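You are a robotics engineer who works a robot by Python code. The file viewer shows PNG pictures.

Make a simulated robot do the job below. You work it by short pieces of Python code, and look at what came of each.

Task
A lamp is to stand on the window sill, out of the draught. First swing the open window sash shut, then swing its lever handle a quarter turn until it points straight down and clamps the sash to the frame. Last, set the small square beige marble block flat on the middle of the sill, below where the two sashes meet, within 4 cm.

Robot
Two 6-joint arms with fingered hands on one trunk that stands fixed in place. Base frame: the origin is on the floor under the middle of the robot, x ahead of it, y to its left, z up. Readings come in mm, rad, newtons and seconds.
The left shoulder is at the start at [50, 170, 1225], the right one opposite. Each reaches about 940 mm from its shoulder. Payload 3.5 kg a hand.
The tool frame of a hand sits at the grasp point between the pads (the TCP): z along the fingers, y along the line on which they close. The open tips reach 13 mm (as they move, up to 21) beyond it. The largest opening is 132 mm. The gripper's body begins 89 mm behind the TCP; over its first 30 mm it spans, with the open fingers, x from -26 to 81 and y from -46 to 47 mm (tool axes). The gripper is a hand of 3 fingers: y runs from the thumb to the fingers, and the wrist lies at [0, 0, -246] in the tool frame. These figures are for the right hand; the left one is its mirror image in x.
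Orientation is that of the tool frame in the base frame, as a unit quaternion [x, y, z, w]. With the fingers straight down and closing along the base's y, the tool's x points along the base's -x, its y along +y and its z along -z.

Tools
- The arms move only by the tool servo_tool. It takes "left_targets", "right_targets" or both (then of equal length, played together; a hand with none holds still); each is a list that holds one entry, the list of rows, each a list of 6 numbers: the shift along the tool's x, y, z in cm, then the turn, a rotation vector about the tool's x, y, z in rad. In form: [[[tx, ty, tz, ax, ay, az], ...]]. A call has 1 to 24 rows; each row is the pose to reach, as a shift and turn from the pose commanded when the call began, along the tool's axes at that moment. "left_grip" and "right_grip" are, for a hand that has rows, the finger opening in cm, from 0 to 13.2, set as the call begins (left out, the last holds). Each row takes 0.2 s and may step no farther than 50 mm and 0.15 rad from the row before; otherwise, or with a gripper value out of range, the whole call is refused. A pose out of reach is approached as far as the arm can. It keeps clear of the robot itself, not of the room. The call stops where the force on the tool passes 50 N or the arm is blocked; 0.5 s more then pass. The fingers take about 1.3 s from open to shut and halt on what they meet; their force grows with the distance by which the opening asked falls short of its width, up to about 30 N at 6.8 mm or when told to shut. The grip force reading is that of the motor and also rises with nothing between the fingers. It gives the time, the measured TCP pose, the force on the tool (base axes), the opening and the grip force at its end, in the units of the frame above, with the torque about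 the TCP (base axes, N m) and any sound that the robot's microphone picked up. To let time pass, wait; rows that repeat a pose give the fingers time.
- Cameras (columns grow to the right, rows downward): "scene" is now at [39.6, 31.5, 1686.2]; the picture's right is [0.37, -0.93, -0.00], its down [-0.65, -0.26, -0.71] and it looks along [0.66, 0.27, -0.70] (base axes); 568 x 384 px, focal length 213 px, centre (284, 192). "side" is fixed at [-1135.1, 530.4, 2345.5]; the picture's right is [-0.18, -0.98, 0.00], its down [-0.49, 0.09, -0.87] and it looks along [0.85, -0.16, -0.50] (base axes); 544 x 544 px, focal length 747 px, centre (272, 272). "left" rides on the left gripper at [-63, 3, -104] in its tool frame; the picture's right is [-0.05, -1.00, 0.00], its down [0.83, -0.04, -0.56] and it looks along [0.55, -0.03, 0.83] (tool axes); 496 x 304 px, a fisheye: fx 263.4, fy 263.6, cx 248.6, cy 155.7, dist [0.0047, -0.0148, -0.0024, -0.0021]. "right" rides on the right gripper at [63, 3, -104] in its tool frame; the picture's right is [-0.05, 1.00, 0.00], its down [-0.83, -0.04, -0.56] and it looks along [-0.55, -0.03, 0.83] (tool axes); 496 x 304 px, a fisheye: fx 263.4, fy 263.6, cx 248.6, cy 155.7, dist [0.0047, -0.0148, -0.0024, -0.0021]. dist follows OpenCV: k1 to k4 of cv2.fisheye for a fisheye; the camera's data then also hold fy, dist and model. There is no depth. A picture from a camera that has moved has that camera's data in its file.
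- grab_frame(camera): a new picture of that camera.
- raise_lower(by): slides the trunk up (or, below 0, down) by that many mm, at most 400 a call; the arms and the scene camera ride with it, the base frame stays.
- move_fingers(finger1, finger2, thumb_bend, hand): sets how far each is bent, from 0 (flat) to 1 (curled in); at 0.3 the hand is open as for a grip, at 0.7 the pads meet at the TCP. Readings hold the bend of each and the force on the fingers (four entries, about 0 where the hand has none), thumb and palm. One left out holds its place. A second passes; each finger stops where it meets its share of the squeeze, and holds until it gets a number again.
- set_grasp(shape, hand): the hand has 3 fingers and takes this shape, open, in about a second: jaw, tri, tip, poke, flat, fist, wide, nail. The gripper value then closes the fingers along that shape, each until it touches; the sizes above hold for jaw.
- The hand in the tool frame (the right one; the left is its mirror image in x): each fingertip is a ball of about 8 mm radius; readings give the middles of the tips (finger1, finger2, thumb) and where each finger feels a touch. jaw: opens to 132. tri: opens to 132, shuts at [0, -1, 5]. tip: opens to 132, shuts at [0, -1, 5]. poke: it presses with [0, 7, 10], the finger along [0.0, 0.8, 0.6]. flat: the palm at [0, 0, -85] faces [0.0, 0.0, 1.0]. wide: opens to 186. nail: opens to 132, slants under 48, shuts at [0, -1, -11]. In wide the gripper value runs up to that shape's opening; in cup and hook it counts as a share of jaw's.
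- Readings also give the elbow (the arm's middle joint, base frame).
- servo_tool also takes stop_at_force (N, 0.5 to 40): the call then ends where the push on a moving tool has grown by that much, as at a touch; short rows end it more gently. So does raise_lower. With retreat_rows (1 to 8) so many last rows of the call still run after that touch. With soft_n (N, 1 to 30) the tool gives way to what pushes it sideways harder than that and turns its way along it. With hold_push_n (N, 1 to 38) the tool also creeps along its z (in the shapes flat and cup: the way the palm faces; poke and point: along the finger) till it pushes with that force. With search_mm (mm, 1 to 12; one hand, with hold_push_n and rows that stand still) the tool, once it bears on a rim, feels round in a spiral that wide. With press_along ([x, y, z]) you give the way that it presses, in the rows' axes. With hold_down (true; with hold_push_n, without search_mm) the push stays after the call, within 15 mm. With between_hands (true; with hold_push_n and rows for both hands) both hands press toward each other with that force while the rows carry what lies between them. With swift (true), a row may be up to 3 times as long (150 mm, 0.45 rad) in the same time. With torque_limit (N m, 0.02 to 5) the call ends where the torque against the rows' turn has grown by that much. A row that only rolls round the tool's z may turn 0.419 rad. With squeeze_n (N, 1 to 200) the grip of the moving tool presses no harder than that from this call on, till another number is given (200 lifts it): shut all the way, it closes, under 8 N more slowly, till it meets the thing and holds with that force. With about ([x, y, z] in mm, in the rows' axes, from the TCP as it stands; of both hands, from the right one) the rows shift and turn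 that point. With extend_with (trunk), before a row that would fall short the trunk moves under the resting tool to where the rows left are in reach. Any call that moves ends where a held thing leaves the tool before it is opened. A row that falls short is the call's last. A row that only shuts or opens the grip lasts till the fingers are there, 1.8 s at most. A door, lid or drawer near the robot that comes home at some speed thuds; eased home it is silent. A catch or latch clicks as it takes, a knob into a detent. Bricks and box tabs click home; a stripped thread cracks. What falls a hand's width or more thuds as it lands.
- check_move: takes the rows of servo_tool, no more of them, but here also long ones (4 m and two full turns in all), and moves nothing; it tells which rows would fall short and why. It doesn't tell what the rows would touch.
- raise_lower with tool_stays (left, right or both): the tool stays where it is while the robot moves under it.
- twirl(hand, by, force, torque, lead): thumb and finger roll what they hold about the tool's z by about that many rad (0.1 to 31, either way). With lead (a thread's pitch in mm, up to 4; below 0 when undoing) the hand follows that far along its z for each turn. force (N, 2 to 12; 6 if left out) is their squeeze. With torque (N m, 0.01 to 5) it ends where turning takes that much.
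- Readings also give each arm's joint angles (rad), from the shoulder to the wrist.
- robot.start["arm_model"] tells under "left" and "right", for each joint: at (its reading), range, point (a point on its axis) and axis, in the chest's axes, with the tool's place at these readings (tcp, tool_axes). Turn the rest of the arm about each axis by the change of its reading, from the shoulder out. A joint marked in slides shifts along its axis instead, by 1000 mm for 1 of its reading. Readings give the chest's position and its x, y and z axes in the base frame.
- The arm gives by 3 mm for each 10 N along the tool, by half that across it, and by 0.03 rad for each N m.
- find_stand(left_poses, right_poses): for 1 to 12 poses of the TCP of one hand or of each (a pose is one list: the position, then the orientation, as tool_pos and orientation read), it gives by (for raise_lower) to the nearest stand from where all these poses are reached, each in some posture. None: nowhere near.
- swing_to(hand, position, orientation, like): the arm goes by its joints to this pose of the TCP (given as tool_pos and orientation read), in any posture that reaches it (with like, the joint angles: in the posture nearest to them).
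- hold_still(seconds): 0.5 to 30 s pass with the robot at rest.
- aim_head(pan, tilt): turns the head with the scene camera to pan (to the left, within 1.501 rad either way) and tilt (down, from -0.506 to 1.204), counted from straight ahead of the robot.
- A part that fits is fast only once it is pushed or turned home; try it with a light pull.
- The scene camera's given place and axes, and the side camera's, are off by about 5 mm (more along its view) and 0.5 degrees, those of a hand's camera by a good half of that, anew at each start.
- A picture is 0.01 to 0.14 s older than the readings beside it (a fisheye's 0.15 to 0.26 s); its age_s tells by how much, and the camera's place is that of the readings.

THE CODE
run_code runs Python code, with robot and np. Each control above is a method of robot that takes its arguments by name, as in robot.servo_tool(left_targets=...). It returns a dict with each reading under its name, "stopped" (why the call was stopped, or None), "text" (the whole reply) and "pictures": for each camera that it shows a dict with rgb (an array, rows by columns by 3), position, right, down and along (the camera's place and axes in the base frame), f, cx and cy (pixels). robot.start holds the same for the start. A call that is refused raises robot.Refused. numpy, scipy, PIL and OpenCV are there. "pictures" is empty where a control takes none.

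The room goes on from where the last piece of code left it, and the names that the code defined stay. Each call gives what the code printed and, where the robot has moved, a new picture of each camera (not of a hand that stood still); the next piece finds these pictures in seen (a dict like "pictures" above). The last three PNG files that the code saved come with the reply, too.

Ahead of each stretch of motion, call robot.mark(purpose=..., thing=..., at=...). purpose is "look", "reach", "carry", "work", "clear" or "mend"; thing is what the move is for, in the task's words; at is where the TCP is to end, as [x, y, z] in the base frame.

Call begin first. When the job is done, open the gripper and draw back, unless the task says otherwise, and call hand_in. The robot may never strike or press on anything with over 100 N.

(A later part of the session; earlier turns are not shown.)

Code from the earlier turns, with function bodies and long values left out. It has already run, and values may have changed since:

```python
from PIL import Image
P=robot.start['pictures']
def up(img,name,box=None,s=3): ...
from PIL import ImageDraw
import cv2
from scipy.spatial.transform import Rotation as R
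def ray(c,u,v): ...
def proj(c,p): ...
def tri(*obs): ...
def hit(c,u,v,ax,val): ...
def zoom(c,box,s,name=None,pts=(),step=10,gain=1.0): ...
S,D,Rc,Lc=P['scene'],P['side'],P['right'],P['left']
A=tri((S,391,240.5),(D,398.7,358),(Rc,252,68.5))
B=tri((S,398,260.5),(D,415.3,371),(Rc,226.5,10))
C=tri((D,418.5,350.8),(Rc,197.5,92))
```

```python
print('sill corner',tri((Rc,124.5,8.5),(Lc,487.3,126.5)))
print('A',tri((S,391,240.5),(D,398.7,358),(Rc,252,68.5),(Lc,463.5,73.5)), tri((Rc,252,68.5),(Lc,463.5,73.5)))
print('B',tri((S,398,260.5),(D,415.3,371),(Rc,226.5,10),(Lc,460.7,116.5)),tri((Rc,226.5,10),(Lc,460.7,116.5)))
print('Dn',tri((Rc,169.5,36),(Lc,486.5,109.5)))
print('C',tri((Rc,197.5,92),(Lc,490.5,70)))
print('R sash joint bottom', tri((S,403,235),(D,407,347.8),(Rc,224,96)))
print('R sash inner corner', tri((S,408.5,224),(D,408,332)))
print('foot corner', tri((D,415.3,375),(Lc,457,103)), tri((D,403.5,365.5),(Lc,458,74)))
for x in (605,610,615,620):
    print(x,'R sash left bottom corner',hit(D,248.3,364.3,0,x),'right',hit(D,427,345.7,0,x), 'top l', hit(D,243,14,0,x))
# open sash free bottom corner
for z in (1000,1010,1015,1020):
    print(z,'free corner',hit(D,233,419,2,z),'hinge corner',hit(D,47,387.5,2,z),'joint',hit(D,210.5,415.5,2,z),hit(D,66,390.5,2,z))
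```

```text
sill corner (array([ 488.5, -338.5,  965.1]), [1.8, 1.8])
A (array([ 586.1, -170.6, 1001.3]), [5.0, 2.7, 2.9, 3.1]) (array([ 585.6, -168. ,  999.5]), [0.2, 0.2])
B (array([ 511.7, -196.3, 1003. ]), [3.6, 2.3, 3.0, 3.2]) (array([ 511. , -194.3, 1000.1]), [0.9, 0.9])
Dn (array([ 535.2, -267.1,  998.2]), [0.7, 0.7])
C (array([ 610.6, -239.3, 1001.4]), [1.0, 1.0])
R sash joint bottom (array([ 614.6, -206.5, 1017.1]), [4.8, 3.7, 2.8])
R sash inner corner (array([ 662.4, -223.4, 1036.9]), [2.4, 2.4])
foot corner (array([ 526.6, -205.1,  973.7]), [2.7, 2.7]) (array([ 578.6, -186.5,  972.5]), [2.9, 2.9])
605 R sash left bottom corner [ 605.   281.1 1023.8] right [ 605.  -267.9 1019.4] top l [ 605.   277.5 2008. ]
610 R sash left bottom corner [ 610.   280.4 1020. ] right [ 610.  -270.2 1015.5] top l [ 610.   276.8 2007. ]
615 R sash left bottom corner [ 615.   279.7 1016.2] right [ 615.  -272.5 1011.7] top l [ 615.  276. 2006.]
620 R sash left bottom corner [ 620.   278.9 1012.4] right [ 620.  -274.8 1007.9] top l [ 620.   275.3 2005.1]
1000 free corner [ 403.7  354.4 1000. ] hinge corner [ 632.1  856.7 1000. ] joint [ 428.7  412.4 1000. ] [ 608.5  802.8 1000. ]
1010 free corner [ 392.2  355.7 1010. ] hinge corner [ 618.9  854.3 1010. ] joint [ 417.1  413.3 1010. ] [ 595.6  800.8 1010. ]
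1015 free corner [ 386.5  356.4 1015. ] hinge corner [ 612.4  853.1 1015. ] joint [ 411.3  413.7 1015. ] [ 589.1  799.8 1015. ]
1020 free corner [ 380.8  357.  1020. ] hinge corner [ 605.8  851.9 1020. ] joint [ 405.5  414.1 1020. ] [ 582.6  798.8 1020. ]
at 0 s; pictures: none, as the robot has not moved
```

```python
AM=robot.start['arm_model']
def fk(side,q,chest):
    m=AM[side];T=np.eye(4);pts=[]
    for i in range(7):
        d=q[i]-m['at'][i];a=np.array(m['axis'][i],float);p=np.array(m['point'][i],float)
        pts.append(T[:3,:3]@p+T[:3,3]+chest)
        if np.linalg.norm(a)<.5: continue
        a/=np.linalg.norm(a);M=np.eye(4)
        if m['slides'][i]: M[:3,3]=a*d*1000
        else:
            M[:3,:3]=R.from_rotvec(a*d).as_matrix();M[:3,3]=p-M[:3,:3]@p
        T=T@M
    Rt=T[:3,:3]@R.from_matrix(np.array(m['tool_axes']).T).as_matrix()
    return T[:3,:3]@np.array(m['tcp'])+T[:3,3]+chest,Rt,pts
from scipy.optimize import least_squares
IDX=[0,1,3,4,5,6]
def full(x): 
    q=np.zeros(7);q[IDX]=x;return q
def ik(side,p,Rm,chest,q0):
    def f(x):
        pp,RR,_=fk(side,full(x),chest)
        return np.r_[pp-p,200*R.from_matrix(RR@Rm.T).as_rotvec()]
    r=least_squares(f,np.array(q0)[IDX]);return full(r.x),np.linalg.norm(r.fun)
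# sash edges from the scene picture (vertical lines -> azimuth rays)
for nm,(u,v) in {'face free edge':(212.5,120),'face free edge2':(232,203),'back edge':(230.5,120),'back edge2':(246,205),'stile inner':(190,110),'stile inner2':(224,217)}.items():
    o,d=ray(S,u,v);print(nm,np.degrees(np.arctan2(d[1],d[0])).round(2))
for nm,(u,v) in {'free edge':(228.5,280),'free edge2':(233,415),'free top':(221.5,39),'stile inner':(203.5,260),'stile inner2':(210.5,410)}.items():
    o,d=ray(D,u,v);print(nm,np.degrees(np.arctan2(d[1],d[0])).round(2))
def xy(az1,az2):
    a=np.radians(az1);b=np.radians(az2)
    t=np.linalg.solve(np.array([[np.cos(a),-np.cos(b)],[np.sin(a),-np.sin(b)]]),(D['position']-S['position'])[:2])
    return S['position'][:2]+t[0]*np.array([np.cos(a),np.sin(a)])
H=np.array([609.,857.])
def Rz(a): return R.from_euler('z',a,degrees=True).as_matrix()
def Rlev(az): # fingers above, thumb below
    return Rz(az)@np.array([[0,0,1],[1,0,0],[0,1,0.]])
chest=np.array([0.7,-0.7,1223.6-115])
q=np.array([1.2,2.3,0,.03,-1.3,-1.5,1.5])
for nm,p,Rm in [('pre',[322,470,1418],Rlev(-10)),('grip',[381,461,1418],Rlev(-10)),('shut',[566,402,1418],Rlev(15)),('down',[566,337,1353],R.from_euler('x',-90,degrees=True).as_matrix()@Rlev(15))]:
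    q,e=ik('left',np.array(p,float),Rm,chest,q);print(nm,q.round(2),round(e,2))
```

```text
face free edge 41.5
face free edge2 41.93
back edge 36.84
back edge2 36.99
stile inner 46.22
stile inner2 46.2
free edge -6.54
free edge2 -6.54
free top -6.63
stile inner -4.43
stile inner2 -4.34
pre [ 1.48  2.3   0.    0.04  1.63 -1.64 -0.84] 0.0
grip [ 1.31  2.3   0.    0.04  1.51 -1.51 -0.84] 0.0
shut [ 0.55  2.33  0.    0.03  0.4  -0.8  -0.29] 0.0
down [ 0.54  2.33  0.    0.03  0.58 -1.13  1.14] 0.0
at 0 s; pictures: none, as the robot has not moved
```

```python
E=xy(41.7,-6.56);I=xy(46.2,-4.39);print('free edge',E,'inner',I, np.degrees(np.arctan2(*(H-E))))
TH0=np.radians(25.0)
def sashframe(th):
    s=np.array([-np.sin(th),-np.cos(th),0]);n=np.array([np.cos(th),-np.sin(th),0]);return s,n
s,n=sashframe(TH0)
o,d=ray(S,230.5,120);t=np.linalg.solve(np.array([d[:2],-n[:2]]).T,E-o[:2]);print('thickness',t[1])
for nm,p in [('edge',np.r_[E,0]),('inner',np.r_[I,0]),('tip',[407.6,513.6,0]),('elbow',[351.1,402.6,0]),('rose',[388.3,387.8,0]),('neck',[382,391.2,0])]:
    dd=np.array(p)-np.r_[H,0];print(nm,round(dd@s,1),round(dd@n,1))
def segd(p,a,b):
    a=np.array(a,float);b=np.array(b,float);t=np.clip((p-a)@(b-a)/((b-a)@(b-a)),0,1);return np.linalg.norm(p-a-t[:,None]*(b-a),axis=1)
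def boxd(p,lo,hi):
    dd=np.maximum(np.array(lo)-p,p-np.array(hi));return np.linalg.norm(np.maximum(dd,0),axis=1)+np.minimum(dd.max(1),0)
def obst(p,th,lever=True):
    s,n=sashframe(th);dd=p-np.r_[H,0];l=np.c_[dd@s,dd@n,dd[:,2]]
    ds=[boxd(l,[0,0,1015],[552,70,2010]),boxd(p,[610,-400,900],[700,1000,2100]),boxd(p,[490,-340,935],[700,925,967]),
        segd(p,[565,250,1418],[565,250,1295])-12,segd(p,[565,250,1418],[610,250,1418])-14,boxd(p,[548,-900,0],[700,-310,2500])]
    if lever: ds+= [segd(l,[520,-45,1418],[395,-45,1418])-12,segd(l,[520,-45,1418],[520,0,1418])-14]
    return np.min(ds,axis=0)
def spheres(side,q,chest,op=60):
    p,Rm,pts=fk(side,q,chest);mx=-1 if side=='left' else 1
    L=[];h=op/2+8
    for x in(-14,14):
        L+=[(x,h,5,11),(x,h+6,-25,13),(x,max(h+4,40),-55,14)]
    L+=[(0,-h,5,11),(0,-h-6,-25,13),(0,-max(h+4,40),-55,14),(0,20,-105,32),(0,-20,-105,32),(mx*60,3,-108,26),(0,0,-145,42),(0,0,-190,38),(0,0,-246,46)]
    L=np.array(L,float);c=p+L[:,:3]@Rm.T;r=L[:,3]
    sh=pts[1];w=pts[5];a=(w-sh)/np.linalg.norm(w-sh)
    c=np.vstack([c]+[w-a*k for k in(50,110,170,230)]);r=np.r_[r,48,52,60,60]
    return c,r
def clear(side,q,chest,th,op=60,lever=True):
    c,r=spheres(side,q,chest,op);return obst(c,th,lever)-r
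q0=np.array(robot.start['left_joint angles'])
print(clear('left',q0,np.array([0.7,-0.7,1223.6]),TH0,132).round())
qpre,_=ik('left',np.array([312,474,1418.]),Rlev(-10),chest,np.array([1.48,2.3,0,.04,1.63,-1.64,-.84]))
print(qpre,clear('left',qpre,chest,TH0).round())
```

```text
free edge [401.25664998 353.72432128] inner [404.67000678 412.19148309] 22.429974325752916
thickness 46.56173633855413
edge 543.9 24.4
inner 489.5 2.8
tip 396.3 -37.4
elbow 520.8 -41.7
rose 518.5 -1.7
neck 518.1 -8.9
[ 24.  22.  -2.  52.  30.   2.  38.  36.  35.  17.  17. -37.   7.  11.
   3.  37.  66. 102. 120.]
[ 1.51330782  2.2959588   0.          0.04531741  1.64796541 -1.65885752
 -0.84192679] [ 43.  69.  93.  49.  75. 100.  46.  72.  97. 120. 120. 116. 147. 194.
 240. 231. 229. 234. 256.]
at 0 s; pictures: none, as the robot has not moved
```

```python
def obst(p,th,lever=True,other=None):
    s,n=sashframe(th);dd=p-np.r_[H,0];l=np.c_[dd@s,dd@n,dd[:,2]]
    ds=[boxd(l,[0,-3,1015],[553,70,2010]),boxd(p,[610,212,1010],[700,310,2100]),boxd(p,[610,-400,1010],[700,310,1078]),boxd(p,[610,-400,1010],[700,-203,2100]),
        boxd(p,[655,-400,900],[700,1000,2100]),boxd(p,[490,-340,935],[700,925,967]),
        segd(p,[565,250,1418],[565,250,1295])-12,segd(p,[565,250,1418],[610,250,1418])-14,boxd(p,[548,-900,0],[700,-310,2500])]
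    if lever: ds+= [segd(l,[520,-42,1418],[395,-42,1418])-12,segd(l,[520,-42,1418],[520,0,1418])-14]
    if other is not None: ds+=[segd(p,a,b)-r for a,b,r in other]
    return np.min(ds,axis=0)
def clear(side,q,chest,th,op=60,lever=True,other=None):
    c,r=spheres(side,q,chest,op);return obst(c,th,lever,other)-r
from scipy.interpolate import BSpline
DZ=-115
other=[([50,-170,1225+DZ],[561,-170,1465+DZ],60),([561,-170,1465+DZ],[561,-170,1230+DZ],80)]
rng=np.array(AM['left']['range'])
def spl(ctrl,N):
    k=3;m=len(ctrl);kn=np.r_[[0]*k,np.linspace(0,1,m-k+1),[1]*k]
    return BSpline(kn,ctrl,k)(np.linspace(0,1,N))
PRE=np.array([316,472,1418.])
qpre,_=ik('left',PRE,Rlev(-10),chest,qpre)
def mk(x,N): return np.array([full(v) for v in spl(np.vstack([q0[IDX],x.reshape(-1,6),qpre[IDX]]),N)])
def cost(x,N=22):
    Q=mk(x,N);F=[fk('left',q,chest) for q in Q];p=np.array([f[0] for f in F])
    w=np.array([R.from_matrix(F[i+1][1]@F[i][1].T).as_rotvec() for i in range(N-1)])
    res=[np.diff(p,axis=0).ravel()*.1,w.ravel()*25,np.diff(p,2,axis=0).ravel()*.25,np.diff(w,axis=0).ravel()*50]
    for i,q in enumerate(Q):
        need=min(42,0+i*9)
        res.append(np.maximum(0,need-clear('left',q,chest,TH0,70,True,other))*1.0)
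        mg=np.array([.05,.05,0,.008,.05,.06*min(1,i/3),.05])
        res.append((np.maximum(0,rng[:,0]+mg-q)+np.maximum(0,q-rng[:,1]+mg))*np.array([500,500,0,3000,500,500,500]))
    return np.concatenate(res)
x0=np.array([[0.0,2.2,.04,.4,-1.9,1.2],[.3,2.35,.01,1.2,-1.9,.3],[.8,2.35,.01,1.7,-1.9,-.4],[1.3,2.35,.02,1.7,-1.8,-.8]]).ravel()
import time;t=time.time();r=least_squares(cost,x0,max_nfev=25);print(time.time()-t,r.cost)
Q1=mk(r.x,25)
pp=None
for q in Q1:
    p,Rm,pts=fk('left',q,chest)
    print(q[IDX].round(2),p.round(),Rm[:,2].round(2),clear('left',q,chest,TH0,70,True,other).min().round(), '' if pp is None else (np.linalg.norm(p-pp[0]).round(),R.from_matrix(Rm@pp[1].T).magnitude().round(3)));pp=(p,Rm)
```

```text
13.865849018096924 558.5212838821068
[-0.    2.01  0.14 -0.   -2.01  1.57] [ 561.  169. 1103.] [ 0.  0. -1.] 8.0 
Traceback (most recent call last):
  File "code8", line 38, in <module>
    print(q[IDX].round(2),p.round(),Rm[:,2].round(2),clear('left',q,chest,TH0,70,True,other).min().round(), '' if pp is None else (np.linalg.norm(p-pp[0]).round(),R.from_matrix(Rm@pp[1].T).magnitude().round(3)));pp=(p,Rm)
                                                                                                                                                                   ^^^^^^^^^^^^^^^^^^^^^^^^^^^^^^^^^^^^^^^^^^^
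AttributeError: 'float' object has no attribute 'round'
at 0 s; pictures: none, as the robot has not moved
```

```python
def show(side,Q,chest,th,op=70,lever=True,other=None):
    pp=None
    for q in Q:
        p,Rm,pts=fk(side,q,chest);c=clear(side,q,chest,th,op,lever,other)
        print(q[IDX].round(2),p.round(),Rm[:,2].round(2),round(c.min()),c.argmin(), '' if pp is None else (round(np.linalg.norm(p-pp[0])),round(R.from_matrix(Rm@pp[1].T).magnitude(),3)));pp=(p,Rm)
show('left',Q1,chest,TH0,70,True,other)
```

```text
[-0.    2.01  0.14 -0.   -2.01  1.57] [ 561.  169. 1103.] [ 0.  0. -1.] 8 11 
[-0.02  2.04  0.13  0.02 -1.97  1.49] [ 553.  155. 1114.] [ 0.07 -0.02 -1.  ] 24 11 (19, 0.13)
[-0.04  2.08  0.11  0.04 -1.94  1.41] [ 546.  139. 1126.] [ 0.15 -0.04 -0.99] 39 1 (21, 0.141)
[-0.07  2.12  0.09  0.06 -1.9   1.32] [ 538.  123. 1139.] [ 0.22 -0.07 -0.97] 54 1 (23, 0.147)
[-0.08  2.17  0.08  0.1  -1.86  1.22] [ 529.  107. 1154.] [ 0.29 -0.12 -0.95] 71 1 (23, 0.15)
[-0.09  2.21  0.06  0.15 -1.83  1.12] [ 520.   94. 1168.] [ 0.35 -0.17 -0.92] 88 0 (22, 0.149)
[-0.07  2.25  0.05  0.22 -1.8   1.02] [ 511.   84. 1183.] [ 0.4  -0.24 -0.89] 95 0 (20, 0.146)
[-0.04  2.28  0.03  0.31 -1.79  0.91] [ 501.   78. 1198.] [ 0.43 -0.31 -0.85] 103 0 (19, 0.142)
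[ 0.01  2.31  0.03  0.42 -1.78  0.8 ] [ 490.   77. 1213.] [ 0.45 -0.39 -0.8 ] 112 0 (18, 0.139)
[ 0.1   2.33  0.02  0.57 -1.79  0.69] [ 479.   82. 1229.] [ 0.46 -0.48 -0.74] 99 14 (20, 0.138)
[ 0.21  2.35  0.01  0.73 -1.81  0.57] [ 466.   93. 1247.] [ 0.47 -0.57 -0.68] 76 14 (25, 0.14)
[ 0.34  2.36  0.01  0.91 -1.83  0.45] [ 452.  110. 1268.] [ 0.48 -0.64 -0.6 ] 50 14 (30, 0.144)
[ 0.48  2.37  0.01  1.1  -1.86  0.33] [ 436.  132. 1291.] [ 0.49 -0.71 -0.51] 31 14 (36, 0.149)
[ 0.62  2.37  0.01  1.29 -1.89  0.21] [ 417.  157. 1315.] [ 0.51 -0.75 -0.41] 26 14 (40, 0.153)
[ 0.78  2.37  0.01  1.46 -1.91  0.1 ] [ 395.  185. 1338.] [ 0.54 -0.78 -0.31] 33 14 (43, 0.155)
[ 0.92  2.37  0.01  1.62 -1.94 -0.02] [ 372.  215. 1360.] [ 0.58 -0.79 -0.22] 40 9 (43, 0.154)
[ 1.06  2.36  0.01  1.75 -1.95 -0.12] [ 349.  243. 1378.] [ 0.62 -0.77 -0.15] 42 5 (41, 0.149)
[ 1.19  2.35  0.01  1.84 -1.95 -0.22] [ 328.  270. 1392.] [ 0.67 -0.74 -0.08] 42 4 (37, 0.142)
[ 1.3   2.34  0.01  1.9  -1.94 -0.31] [ 311.  297. 1403.] [ 0.72 -0.69 -0.03] 44 3 (33, 0.135)
[ 1.39  2.34  0.01  1.93 -1.92 -0.4 ] [ 298.  323. 1412.] [ 0.78 -0.63  0.01] 44 3 (30, 0.13)
[ 1.46  2.33  0.02  1.93 -1.88 -0.48] [ 291.  350. 1418.] [ 0.83 -0.55  0.03] 43 3 (29, 0.126)
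[ 1.51  2.32  0.02  1.9  -1.84 -0.57] [ 288.  379. 1422.] [ 0.88 -0.46  0.05] 42 3 (29, 0.124)
[ 1.53  2.31  0.03  1.84 -1.79 -0.66] [ 291.  409. 1423.] [ 0.93 -0.37  0.05] 42 6 (30, 0.123)
[ 1.53  2.3   0.04  1.75 -1.72 -0.75] [ 300.  440. 1422.] [ 0.96 -0.27  0.03] 43 6 (33, 0.125)
[ 1.5   2.3   0.04  1.64 -1.65 -0.84] [ 316.  472. 1418.] [ 0.98 -0.17  0.  ] 45 0 (36, 0.131)
at 0 s; pictures: none, as the robot has not moved
```

```python
def pose(r,side): return np.array(r[side+'_tool_pos'],float),R.from_quat(r[side+'_orientation']).as_matrix()
def rows_from(p0,R0,poses):
    return [[*map(float,(R0.T@(np.array(p)-p0)/10)),*map(float,R.from_matrix(R0.T@Rm).as_rotvec())] for p,Rm in poses]
def steps(rows):
    a=np.vstack([np.zeros(6),rows]);Rs=R.from_rotvec(a[:,3:])
    return (np.linalg.norm(np.diff(a[:,:3],axis=0),axis=1)*10).round(1),(Rs[:-1].inv()*Rs[1:]).magnitude().round(3),np.linalg.norm(np.diff(a[:,3:],axis=0),axis=1).round(3)
def brief(r,side):
    print('stopped',r['stopped'],'t',r['time'],'chest',r.get('chest position'))
    for k in('tool_pos','orientation','wrist_force','moment','width','grasp_force','finger forces','joint angles'): print(' ',k,r.get(side+'_'+k))
    print([l for l in r['text'].split('\n') if not l.startswith(('left_','right_','chest','time','head','trunk'))])
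robot.mark(purpose='reach',thing='lever handle of the open sash',at=[316,472,1418])
r=robot.raise_lower(by=-115);brief(r,'left');print(r['right_tool_pos'])
last=r
Qd=mk(globals()['r_opt'].x,200) if 'r_opt' in globals() else None
```

```text
stopped None t 2.0 chest [1.8, 0.9, 1107.5]
  tool_pos [562.7, 169.8, 1104.1]
  orientation [0.0, 1.0, 0.001, -0.001]
  wrist_force [-0.2, 0.0, 0.0]
  moment [0.02, -0.04, 0.01]
  width 132.0
  grasp_force 0.1
  finger forces [0.0, 0.0, 0.0, 0.0, 0.1, 0.1]
  joint angles [-0.002, 2.014, 0.0, 0.147, -0.003, -2.014, 1.571]
[]
[563.1, -170.3, 1105.1]
at 2 s; pictures: scene, right, left, side
```

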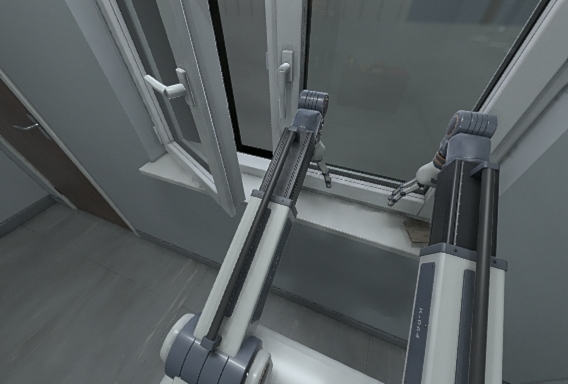

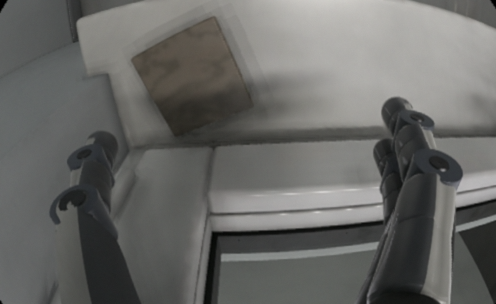

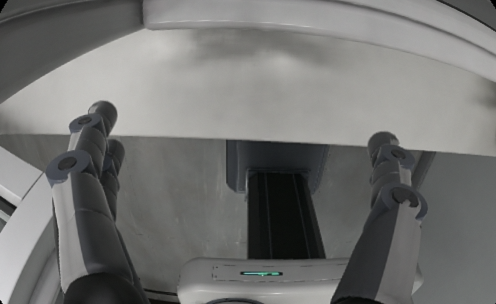

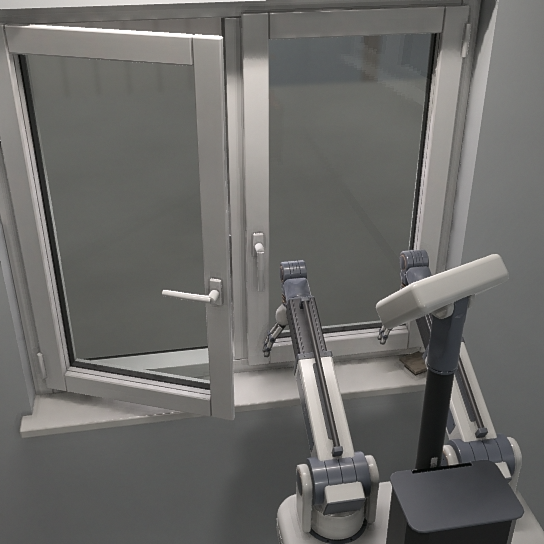

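```python
P2=dict(seen)
from scipy.interpolate import CubicSpline
cs=CubicSpline(np.linspace(0,1,len(Q1)),Q1);Qd=cs(np.linspace(0,1,400))
F=[fk('left',q,chest)[:2] for q in Qd]
p0,R0=pose(last,'left')
rw=np.array(rows_from(p0,R0,F[1:]));d,a,b=steps(rw)
a=np.array([R.from_matrix(F[i+1][1]@F[i][1].T).magnitude() for i in range(len(F)-1)]);d=np.linalg.norm(np.diff([f[0] for f in F],axis=0),axis=1)
m=np.r_[0,np.cumsum(np.maximum(a/.15,d/50))];print(m[-1])
qs=cs(np.interp(np.linspace(0,m[-1],25)[1:],m,np.linspace(0,1,400)))
poses=[fk('left',q,chest)[:2] for q in qs]
rows1=rows_from(p0,R0,poses);print(steps(rows1))
print(robot.check_move(left_targets=[rows1])['text'])
zoom(P2['scene'],(130,40,310,230),6,'a.png',gain=1.3,pts=[[407.6,513.6,1417.1],[351.1,402.6,1419.7],[388.3,387.8,1448.7],[378,357,1015],[378,357,1418],[441,328,1418],[562.6,250.5,1416.8],[565,250,1295]])
```

```text
22.421356004844068
(array([21.7, 21.4, 21.6, 21.3, 20.6, 19.7, 18.7, 18.4, 20.1, 24. , 28.6,
       32.8, 36. , 38. , 38.9, 38.8, 37.7, 35.9, 33.8, 32.3, 32.2, 33.8,
       36.3, 38.2]), array([0.142, 0.14 , 0.14 , 0.14 , 0.14 , 0.14 , 0.14 , 0.14 , 0.14 ,
       0.14 , 0.14 , 0.14 , 0.14 , 0.14 , 0.14 , 0.14 , 0.14 , 0.14 ,
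       0.14 , 0.14 , 0.14 , 0.14 , 0.14 , 0.14 ]), array([0.142, 0.14 , 0.14 , 0.14 , 0.14 , 0.14 , 0.14 , 0.14 , 0.14 ,
       0.141, 0.141, 0.142, 0.143, 0.146, 0.15 , 0.155, 0.162, 0.168,
       0.173, 0.176, 0.176, 0.174, 0.172, 0.171]))
every row is in reach
left fingertips at the last pose, as now bent (base frame): [[317.0, 459.0, 1491.0], [321.0, 483.0, 1491.0], [318.0, 471.0, 1342.0]]
at 2 s; pictures: scene, side, a.png
```

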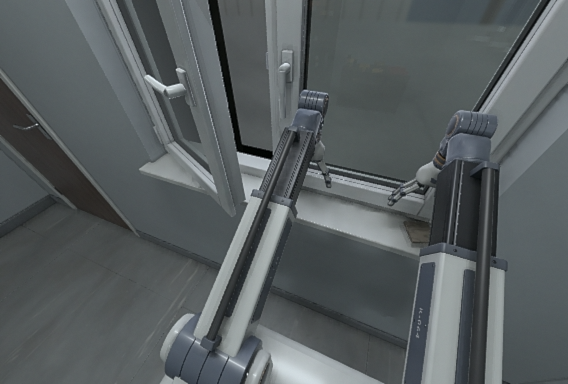

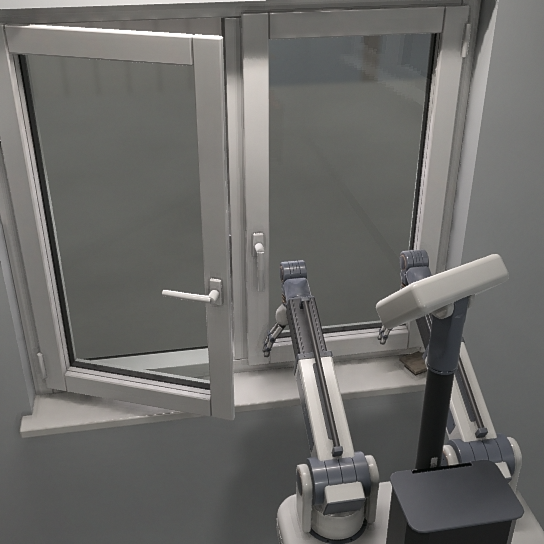

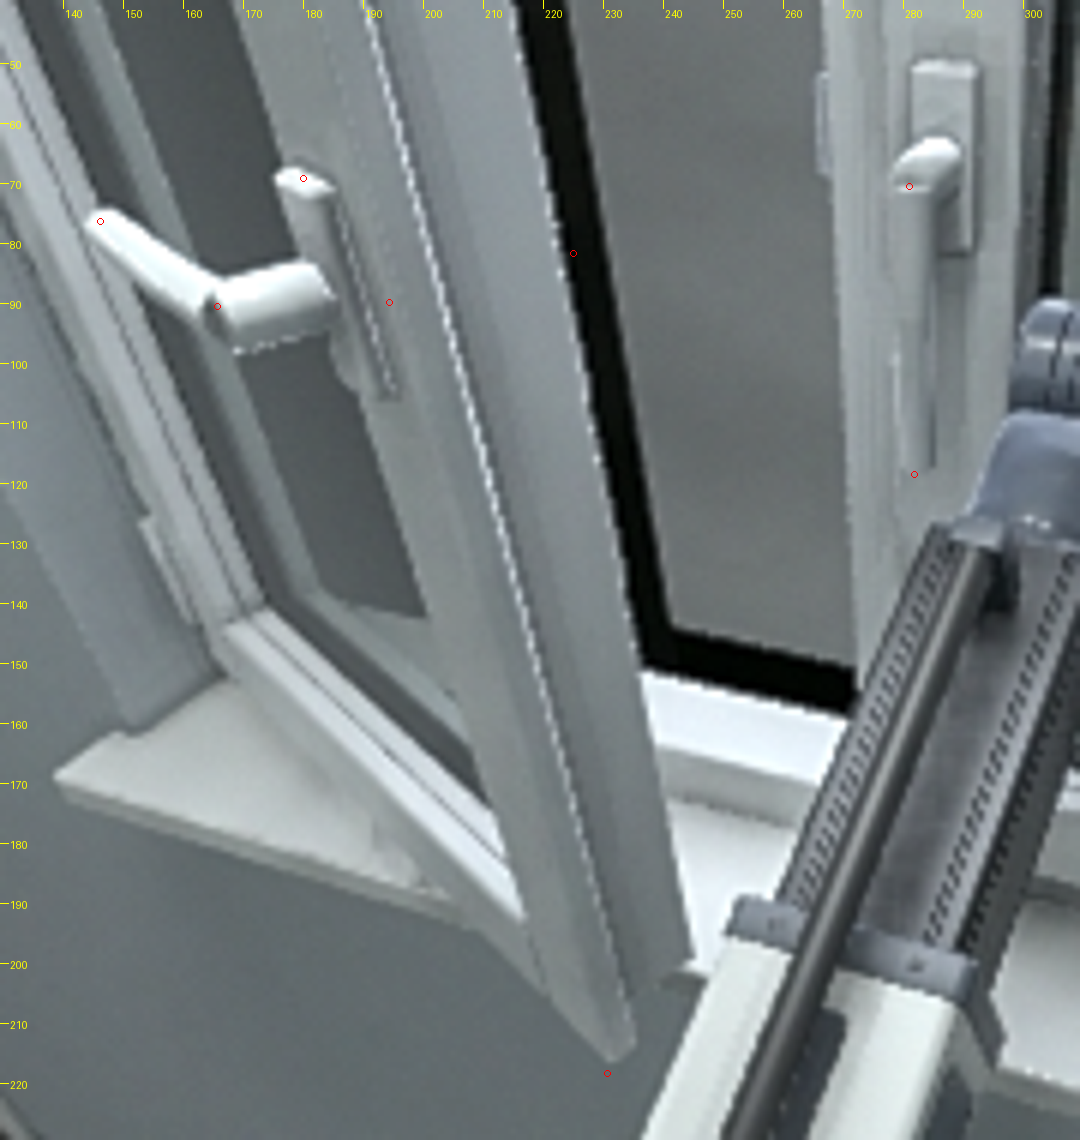

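```python
robot.mark(purpose='reach',thing='lever handle of the open sash',at=[316,472,1418])
r=robot.servo_tool(left_targets=[rows1],left_grip=6.0);brief(r,'left');last=r;print(r['right_tool_pos'])
```

```text
stopped None t 7.7 chest [1.3, 1.3, 1107.5]
  tool_pos [310.8, 474.4, 1418.5]
  orientation [0.541, 0.454, 0.456, 0.542]
  wrist_force [-0.1, -0.8, -0.5]
  moment [0.02, -0.03, 0.03]
  width 59.8
  grasp_force 0.1
  finger forces [0.1, 0.0, 0.0, 0.0, 0.0, 0.1]
  joint angles [1.518, 2.302, 0.0, 0.045, 1.653, -1.66, -0.836]
["left joints allow a turn about the tool's z of: [2.094, -3.84]"]
[562.9, -168.1, 1104.8]
at 8 s; pictures: scene, left, side
```

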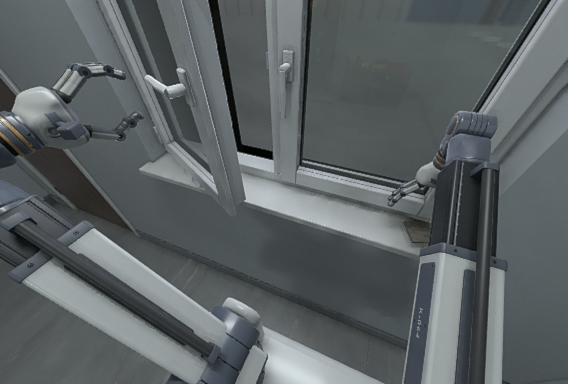

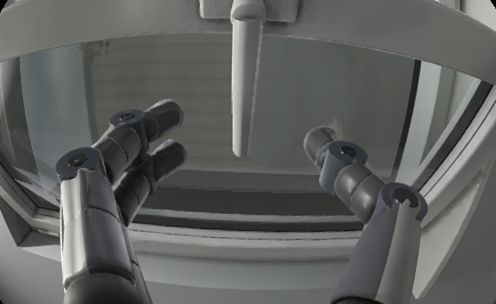

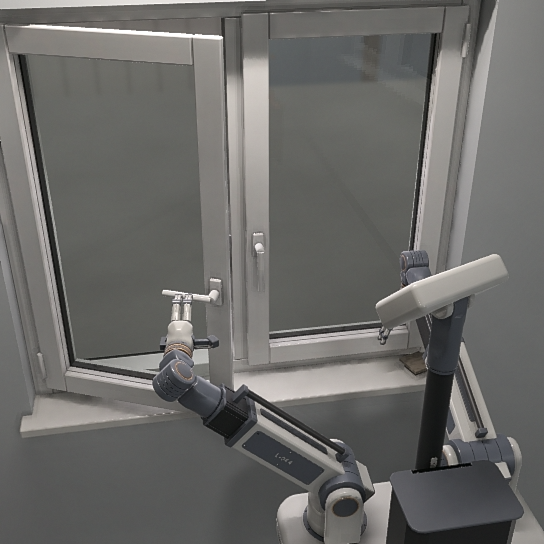

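```python
P3=dict(seen)
pl,Rl=pose(last,'left')
tips=[pl+Rl@np.array(t) for t in last['left_fingertips']];print(last['left_fingertips'],np.round(tips))
print(robot.hold_still.__doc__ if hasattr(robot.hold_still,'__doc__') else '')
g=robot.grab_frame(camera='left');print(g['left_tool_pos'] if 'left_tool_pos' in g else g.keys());L3=g['pictures']['left'];print({k:v for k,v in L3.items() if k!='rgb'})
zoom(L3,(150,0,350,190),6,'a.png',gain=1.3,pts=[[407.6,513.6,1417.1],[351.1,402.6,1419.7],[388.3,387.8,1448.7],[382,391.2,1416.5]]+tips)
zoom(P3['scene'],(60,40,220,160),7,'b.png',gain=1.2,pts=tips)
zoom(P3['side'],(150,265,240,355),10,'c.png',gain=1.2,pts=tips)
```

```text
[[-12.2, 38.2, 4.8], [11.4, 37.9, 5.3], [0.4, -38.3, 3.6]] [[ 313.  462. 1457.]
 [ 318.  485. 1456.]
 [ 315.  474. 1380.]]
None
dict_keys(['stopped', 'text', 'taken', 'pictures'])
{'position': array([ 198.6,  430.1, 1421. ]), 'right': array([-0.0062, -0.0504, -0.9987]), 'down': array([-0.4021,  0.9146, -0.0437]), 'along': array([ 0.9156,  0.4013, -0.0259]), 'f': 263.4, 'cx': 248.6, 'cy': 155.7, 'fy': 263.6, 'dist': array([ 0.0047, -0.0148, -0.0024, -0.0021]), 'model': 'fisheye', 'age_s': 0.224}
at 8 s; pictures: a.png, b.png, c.png
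```

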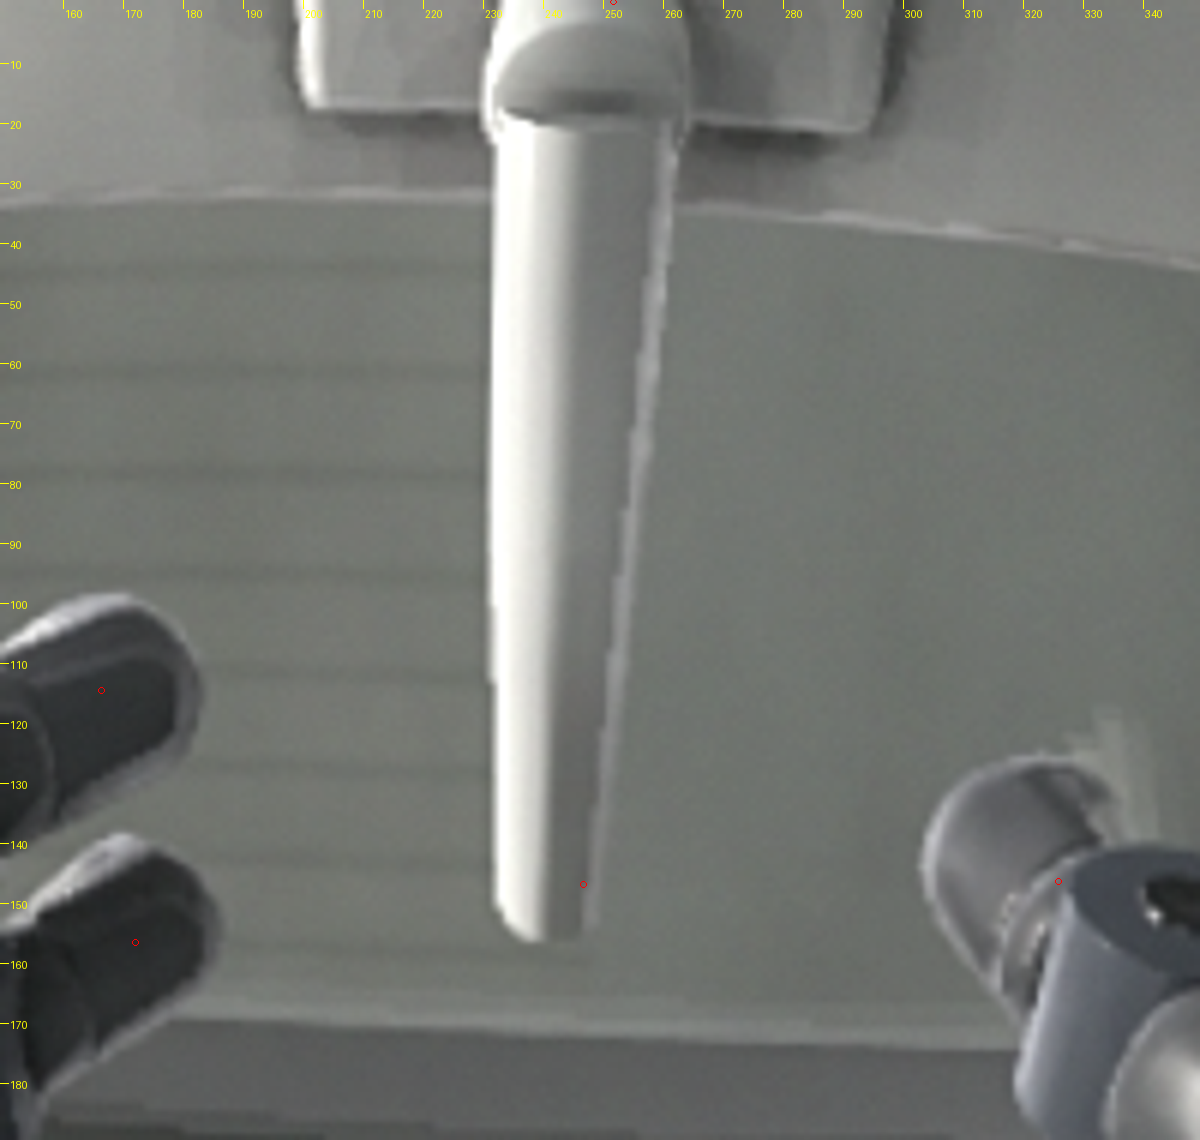

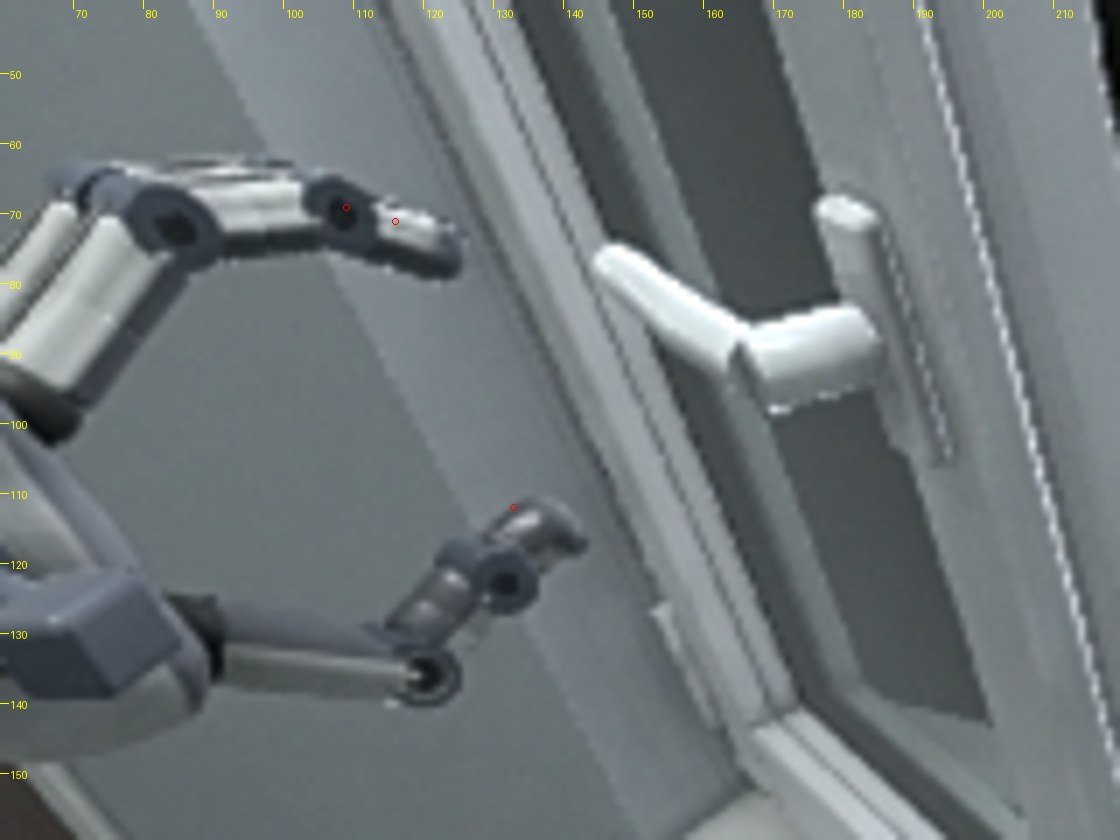

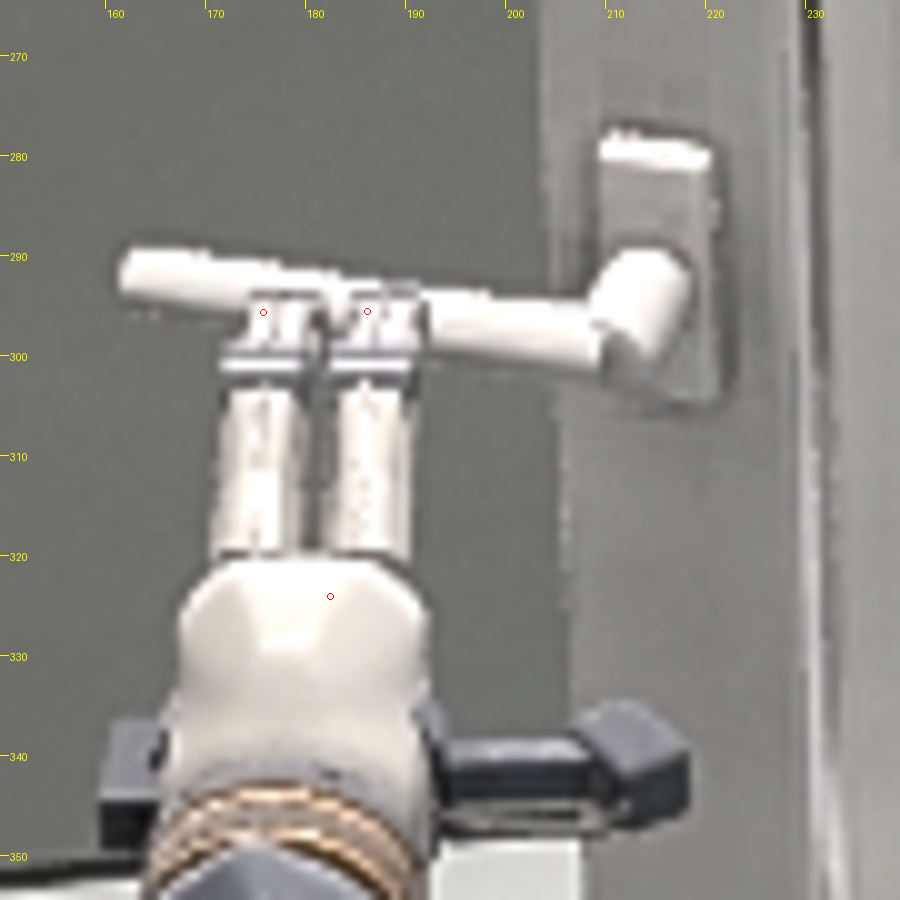

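```python
S3,D3=P3['scene'],P3['side']
print('finger1 tip',tri((S3,121.5,75.5),(D3,188.5,296)),tips[0])
print('finger1 tip',tri((S3,121.5,75.5),(L3,167,114)))
print('tip',tri((S3,146,76),(L3,240.5,154)),tri((D3,162,291.5),(L3,240.5,154)),tri((S3,146,76),(D3,162,291.5)))
print('elbow',tri((S3,166,91),(L3,247,15)),tri((D3,211,299),(L3,247,15)),tri((S3,166,91),(D3,211,299)))
print('rose top inner',tri((S3,176.5,68.5),(L3,201,17.5)),tri((D3,209.5,279.5),(L3,201,17.5)),tri((S3,176.5,68.5),(D3,209.5,279.5)))
for (u1,u2,v) in [(232,262,22),(231,255,80),(232,249,148)]:
    for x in (355,375,405):
        print(v,x,hit(L3,u1,v,0,x),hit(L3,u2,v,0,x))
print(robot.check_move(left_targets=[[[0,0,0,0,0,0]]])['text'])
```

```text
finger1 tip (array([ 316.8,  456.3, 1451.1]), [1.8, 1.8]) [ 313.30858983  461.52725316 1456.69842098]
finger1 tip (array([ 314.6,  459.1, 1452.8]), [4.3, 4.3])
tip (array([ 409.5,  519.7, 1419.4]), [3.1, 3.1]) (array([ 396.5,  514.6, 1422.8]), [1.2, 1.2]) (array([ 406.2,  513.5, 1418. ]), [0.2, 0.2])
elbow (array([ 355.8,  410.1, 1419.1]), [3.0, 3.0]) (array([ 346.4,  407.6, 1421.6]), [4.6, 4.6]) (array([ 350.2,  402.7, 1418.8]), [0.2, 0.2])
rose top inner (array([ 394.9,  407.1, 1450.8]), [4.8, 4.8]) (array([ 382.6,  405.7, 1453.1]), [4.5, 4.5]) (array([ 391. ,  400.5, 1447.9]), [0.1, 0.1])
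22 355 [ 355.   415.8 1430.3] [ 355.   415.  1413.1]
22 375 [ 375.   414.  1431.4] [ 375.   413.  1412.1]
22 405 [ 405.   411.2 1433.2] [ 405.   410.1 1410.6]
80 355 [ 355.   450.4 1429.4] [ 355.   449.8 1415.3]
80 375 [ 375.   453.  1430.5] [ 375.   452.3 1414.5]
80 405 [ 405.   456.9 1432.1] [ 405.   456.  1413.4]
148 355 [ 355.   493.8 1427.5] [ 355.   493.3 1416.6]
148 375 [ 375.   501.9 1428.3] [ 375.   501.3 1416. ]
148 405 [ 405.   514.1 1429.5] [ 405.   513.5 1415.2]
every row is in reach
left fingertips at the last pose, as now bent (base frame): [[317.0, 459.0, 1455.0], [321.0, 483.0, 1455.0], [318.0, 471.0, 1378.0]]
at 8 s; pictures: scene, side
```

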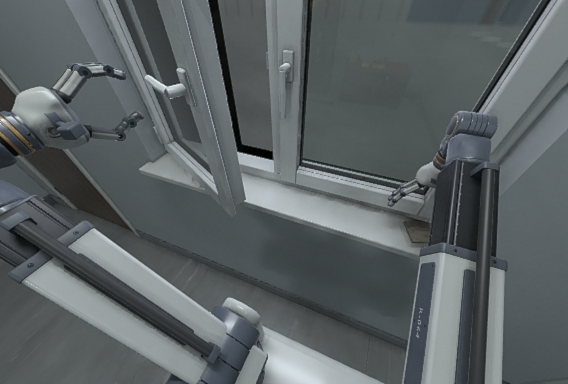

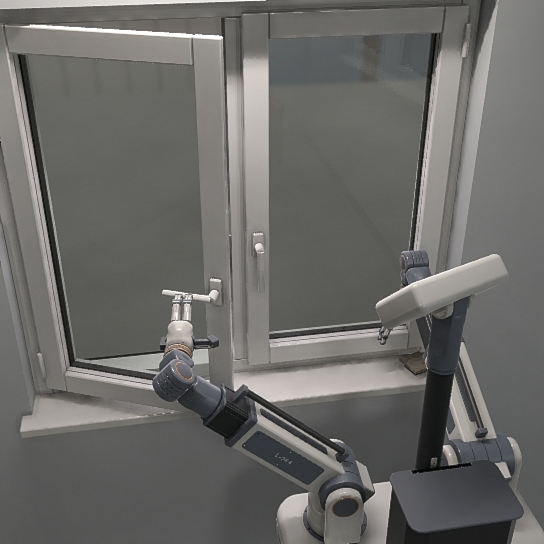

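```python
import re
def cmd_pose(side,r):
    t=robot.check_move(**{side+'_targets':[[[0,0,0,0,0,0]]]})['text']
    tp=np.array(eval(t[t.index('[['):t.index(']]')+2]));p,Rm=pose(r,side)
    return (tp-np.array(r[side+'_fingertips'])@Rm.T).mean(0),Rm
pc,Rc_=cmd_pose('left',last);print(pc)
G=np.array([395.4,482.7,1421.])
fr=[.2,.48,.74,.92,1.0];fl=[.35,.7,.92,1,1]
zt=Rlev(-10)[:,2];dv=G-pc;da=(dv@zt)*zt;dl=dv-da
rows=rows_from(pc,Rc_,[(pc+da*a+dl*b,Rlev(-10)) for a,b in zip(fr,fl)]);print(np.round(rows,3))
robot.mark(purpose='reach',thing='lever handle of the open sash',at=G.tolist())
r=robot.servo_tool(left_targets=[rows],left_grip=4.4);brief(r,'left');last=r
```

```text
[ 314.23003714  471.92750456 1416.72031324]
[[ 8.630e-01  1.440e-01  1.563e+00  3.000e-03 -1.000e-03 -1.000e-03]
 [ 1.725e+00  2.870e-01  3.750e+00  3.000e-03 -1.000e-03 -1.000e-03]
 [ 2.265e+00  3.740e-01  5.781e+00  3.000e-03 -1.000e-03 -1.000e-03]
 [ 2.461e+00  4.040e-01  7.187e+00  3.000e-03 -1.000e-03 -1.000e-03]
 [ 2.460e+00  4.020e-01  7.811e+00  3.000e-03 -1.000e-03 -1.000e-03]]
stopped None t 9.9 chest [1.4, 1.4, 1107.5]
  tool_pos [394.7, 484.6, 1421.5]
  orientation [0.541, 0.454, 0.456, 0.542]
  wrist_force [-0.4, -0.6, -0.2]
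  moment [0.0, 0.01, -0.01]
  width 43.5
  grasp_force 0.0
  finger forces [0.0, 0.0, 0.0, 0.0, 0.1, 0.0]
  joint angles [1.292, 2.274, 0.0, 0.066, 1.503, -1.489, -0.866]
["left joints allow a turn about the tool's z of: [2.094, -3.84]"]
at 10 s; pictures: scene, left, side
```

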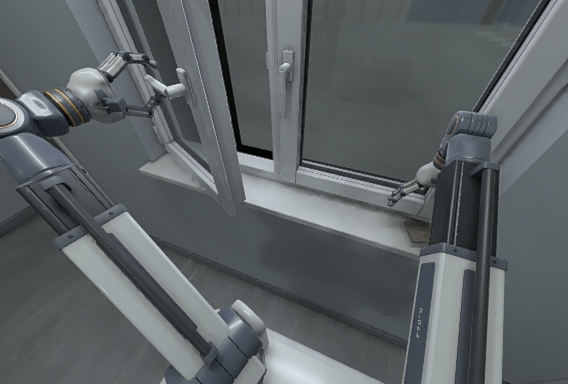

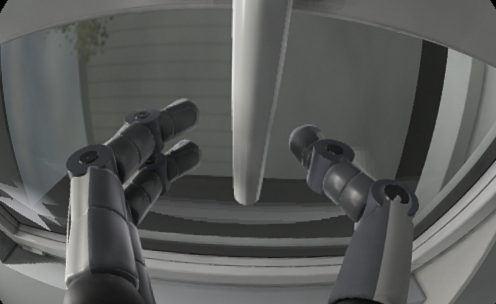

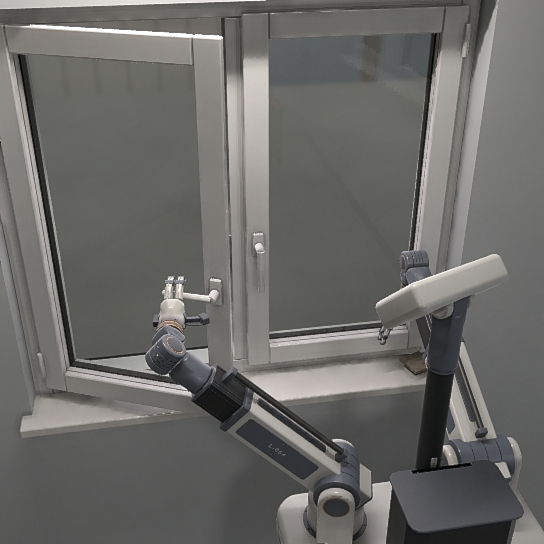

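```python
P4=dict(seen);L4=robot.grab_frame(camera='left')['pictures']['left']
pl,Rl=pose(last,'left')
tips=[pl+Rl@np.array(t) for t in last['left_fingertips']]
t=tri((L3,240.5,154),(L4,246.5,202));print(t,Rl.T@(t[0]-pl))
zoom(L4,(130,0,370,230),5,'a.png',gain=1.3,pts=tips+[pl])
zoom(P4['scene'],(90,35,220,135),9,'b.png',gain=1.2,pts=tips)
```

```text
(array([ 387.2,  511.5, 1421.6]), [0.4, 0.4]) [ 25.20546179   0.10324259 -12.02264684]
at 10 s; pictures: a.png, b.png
```

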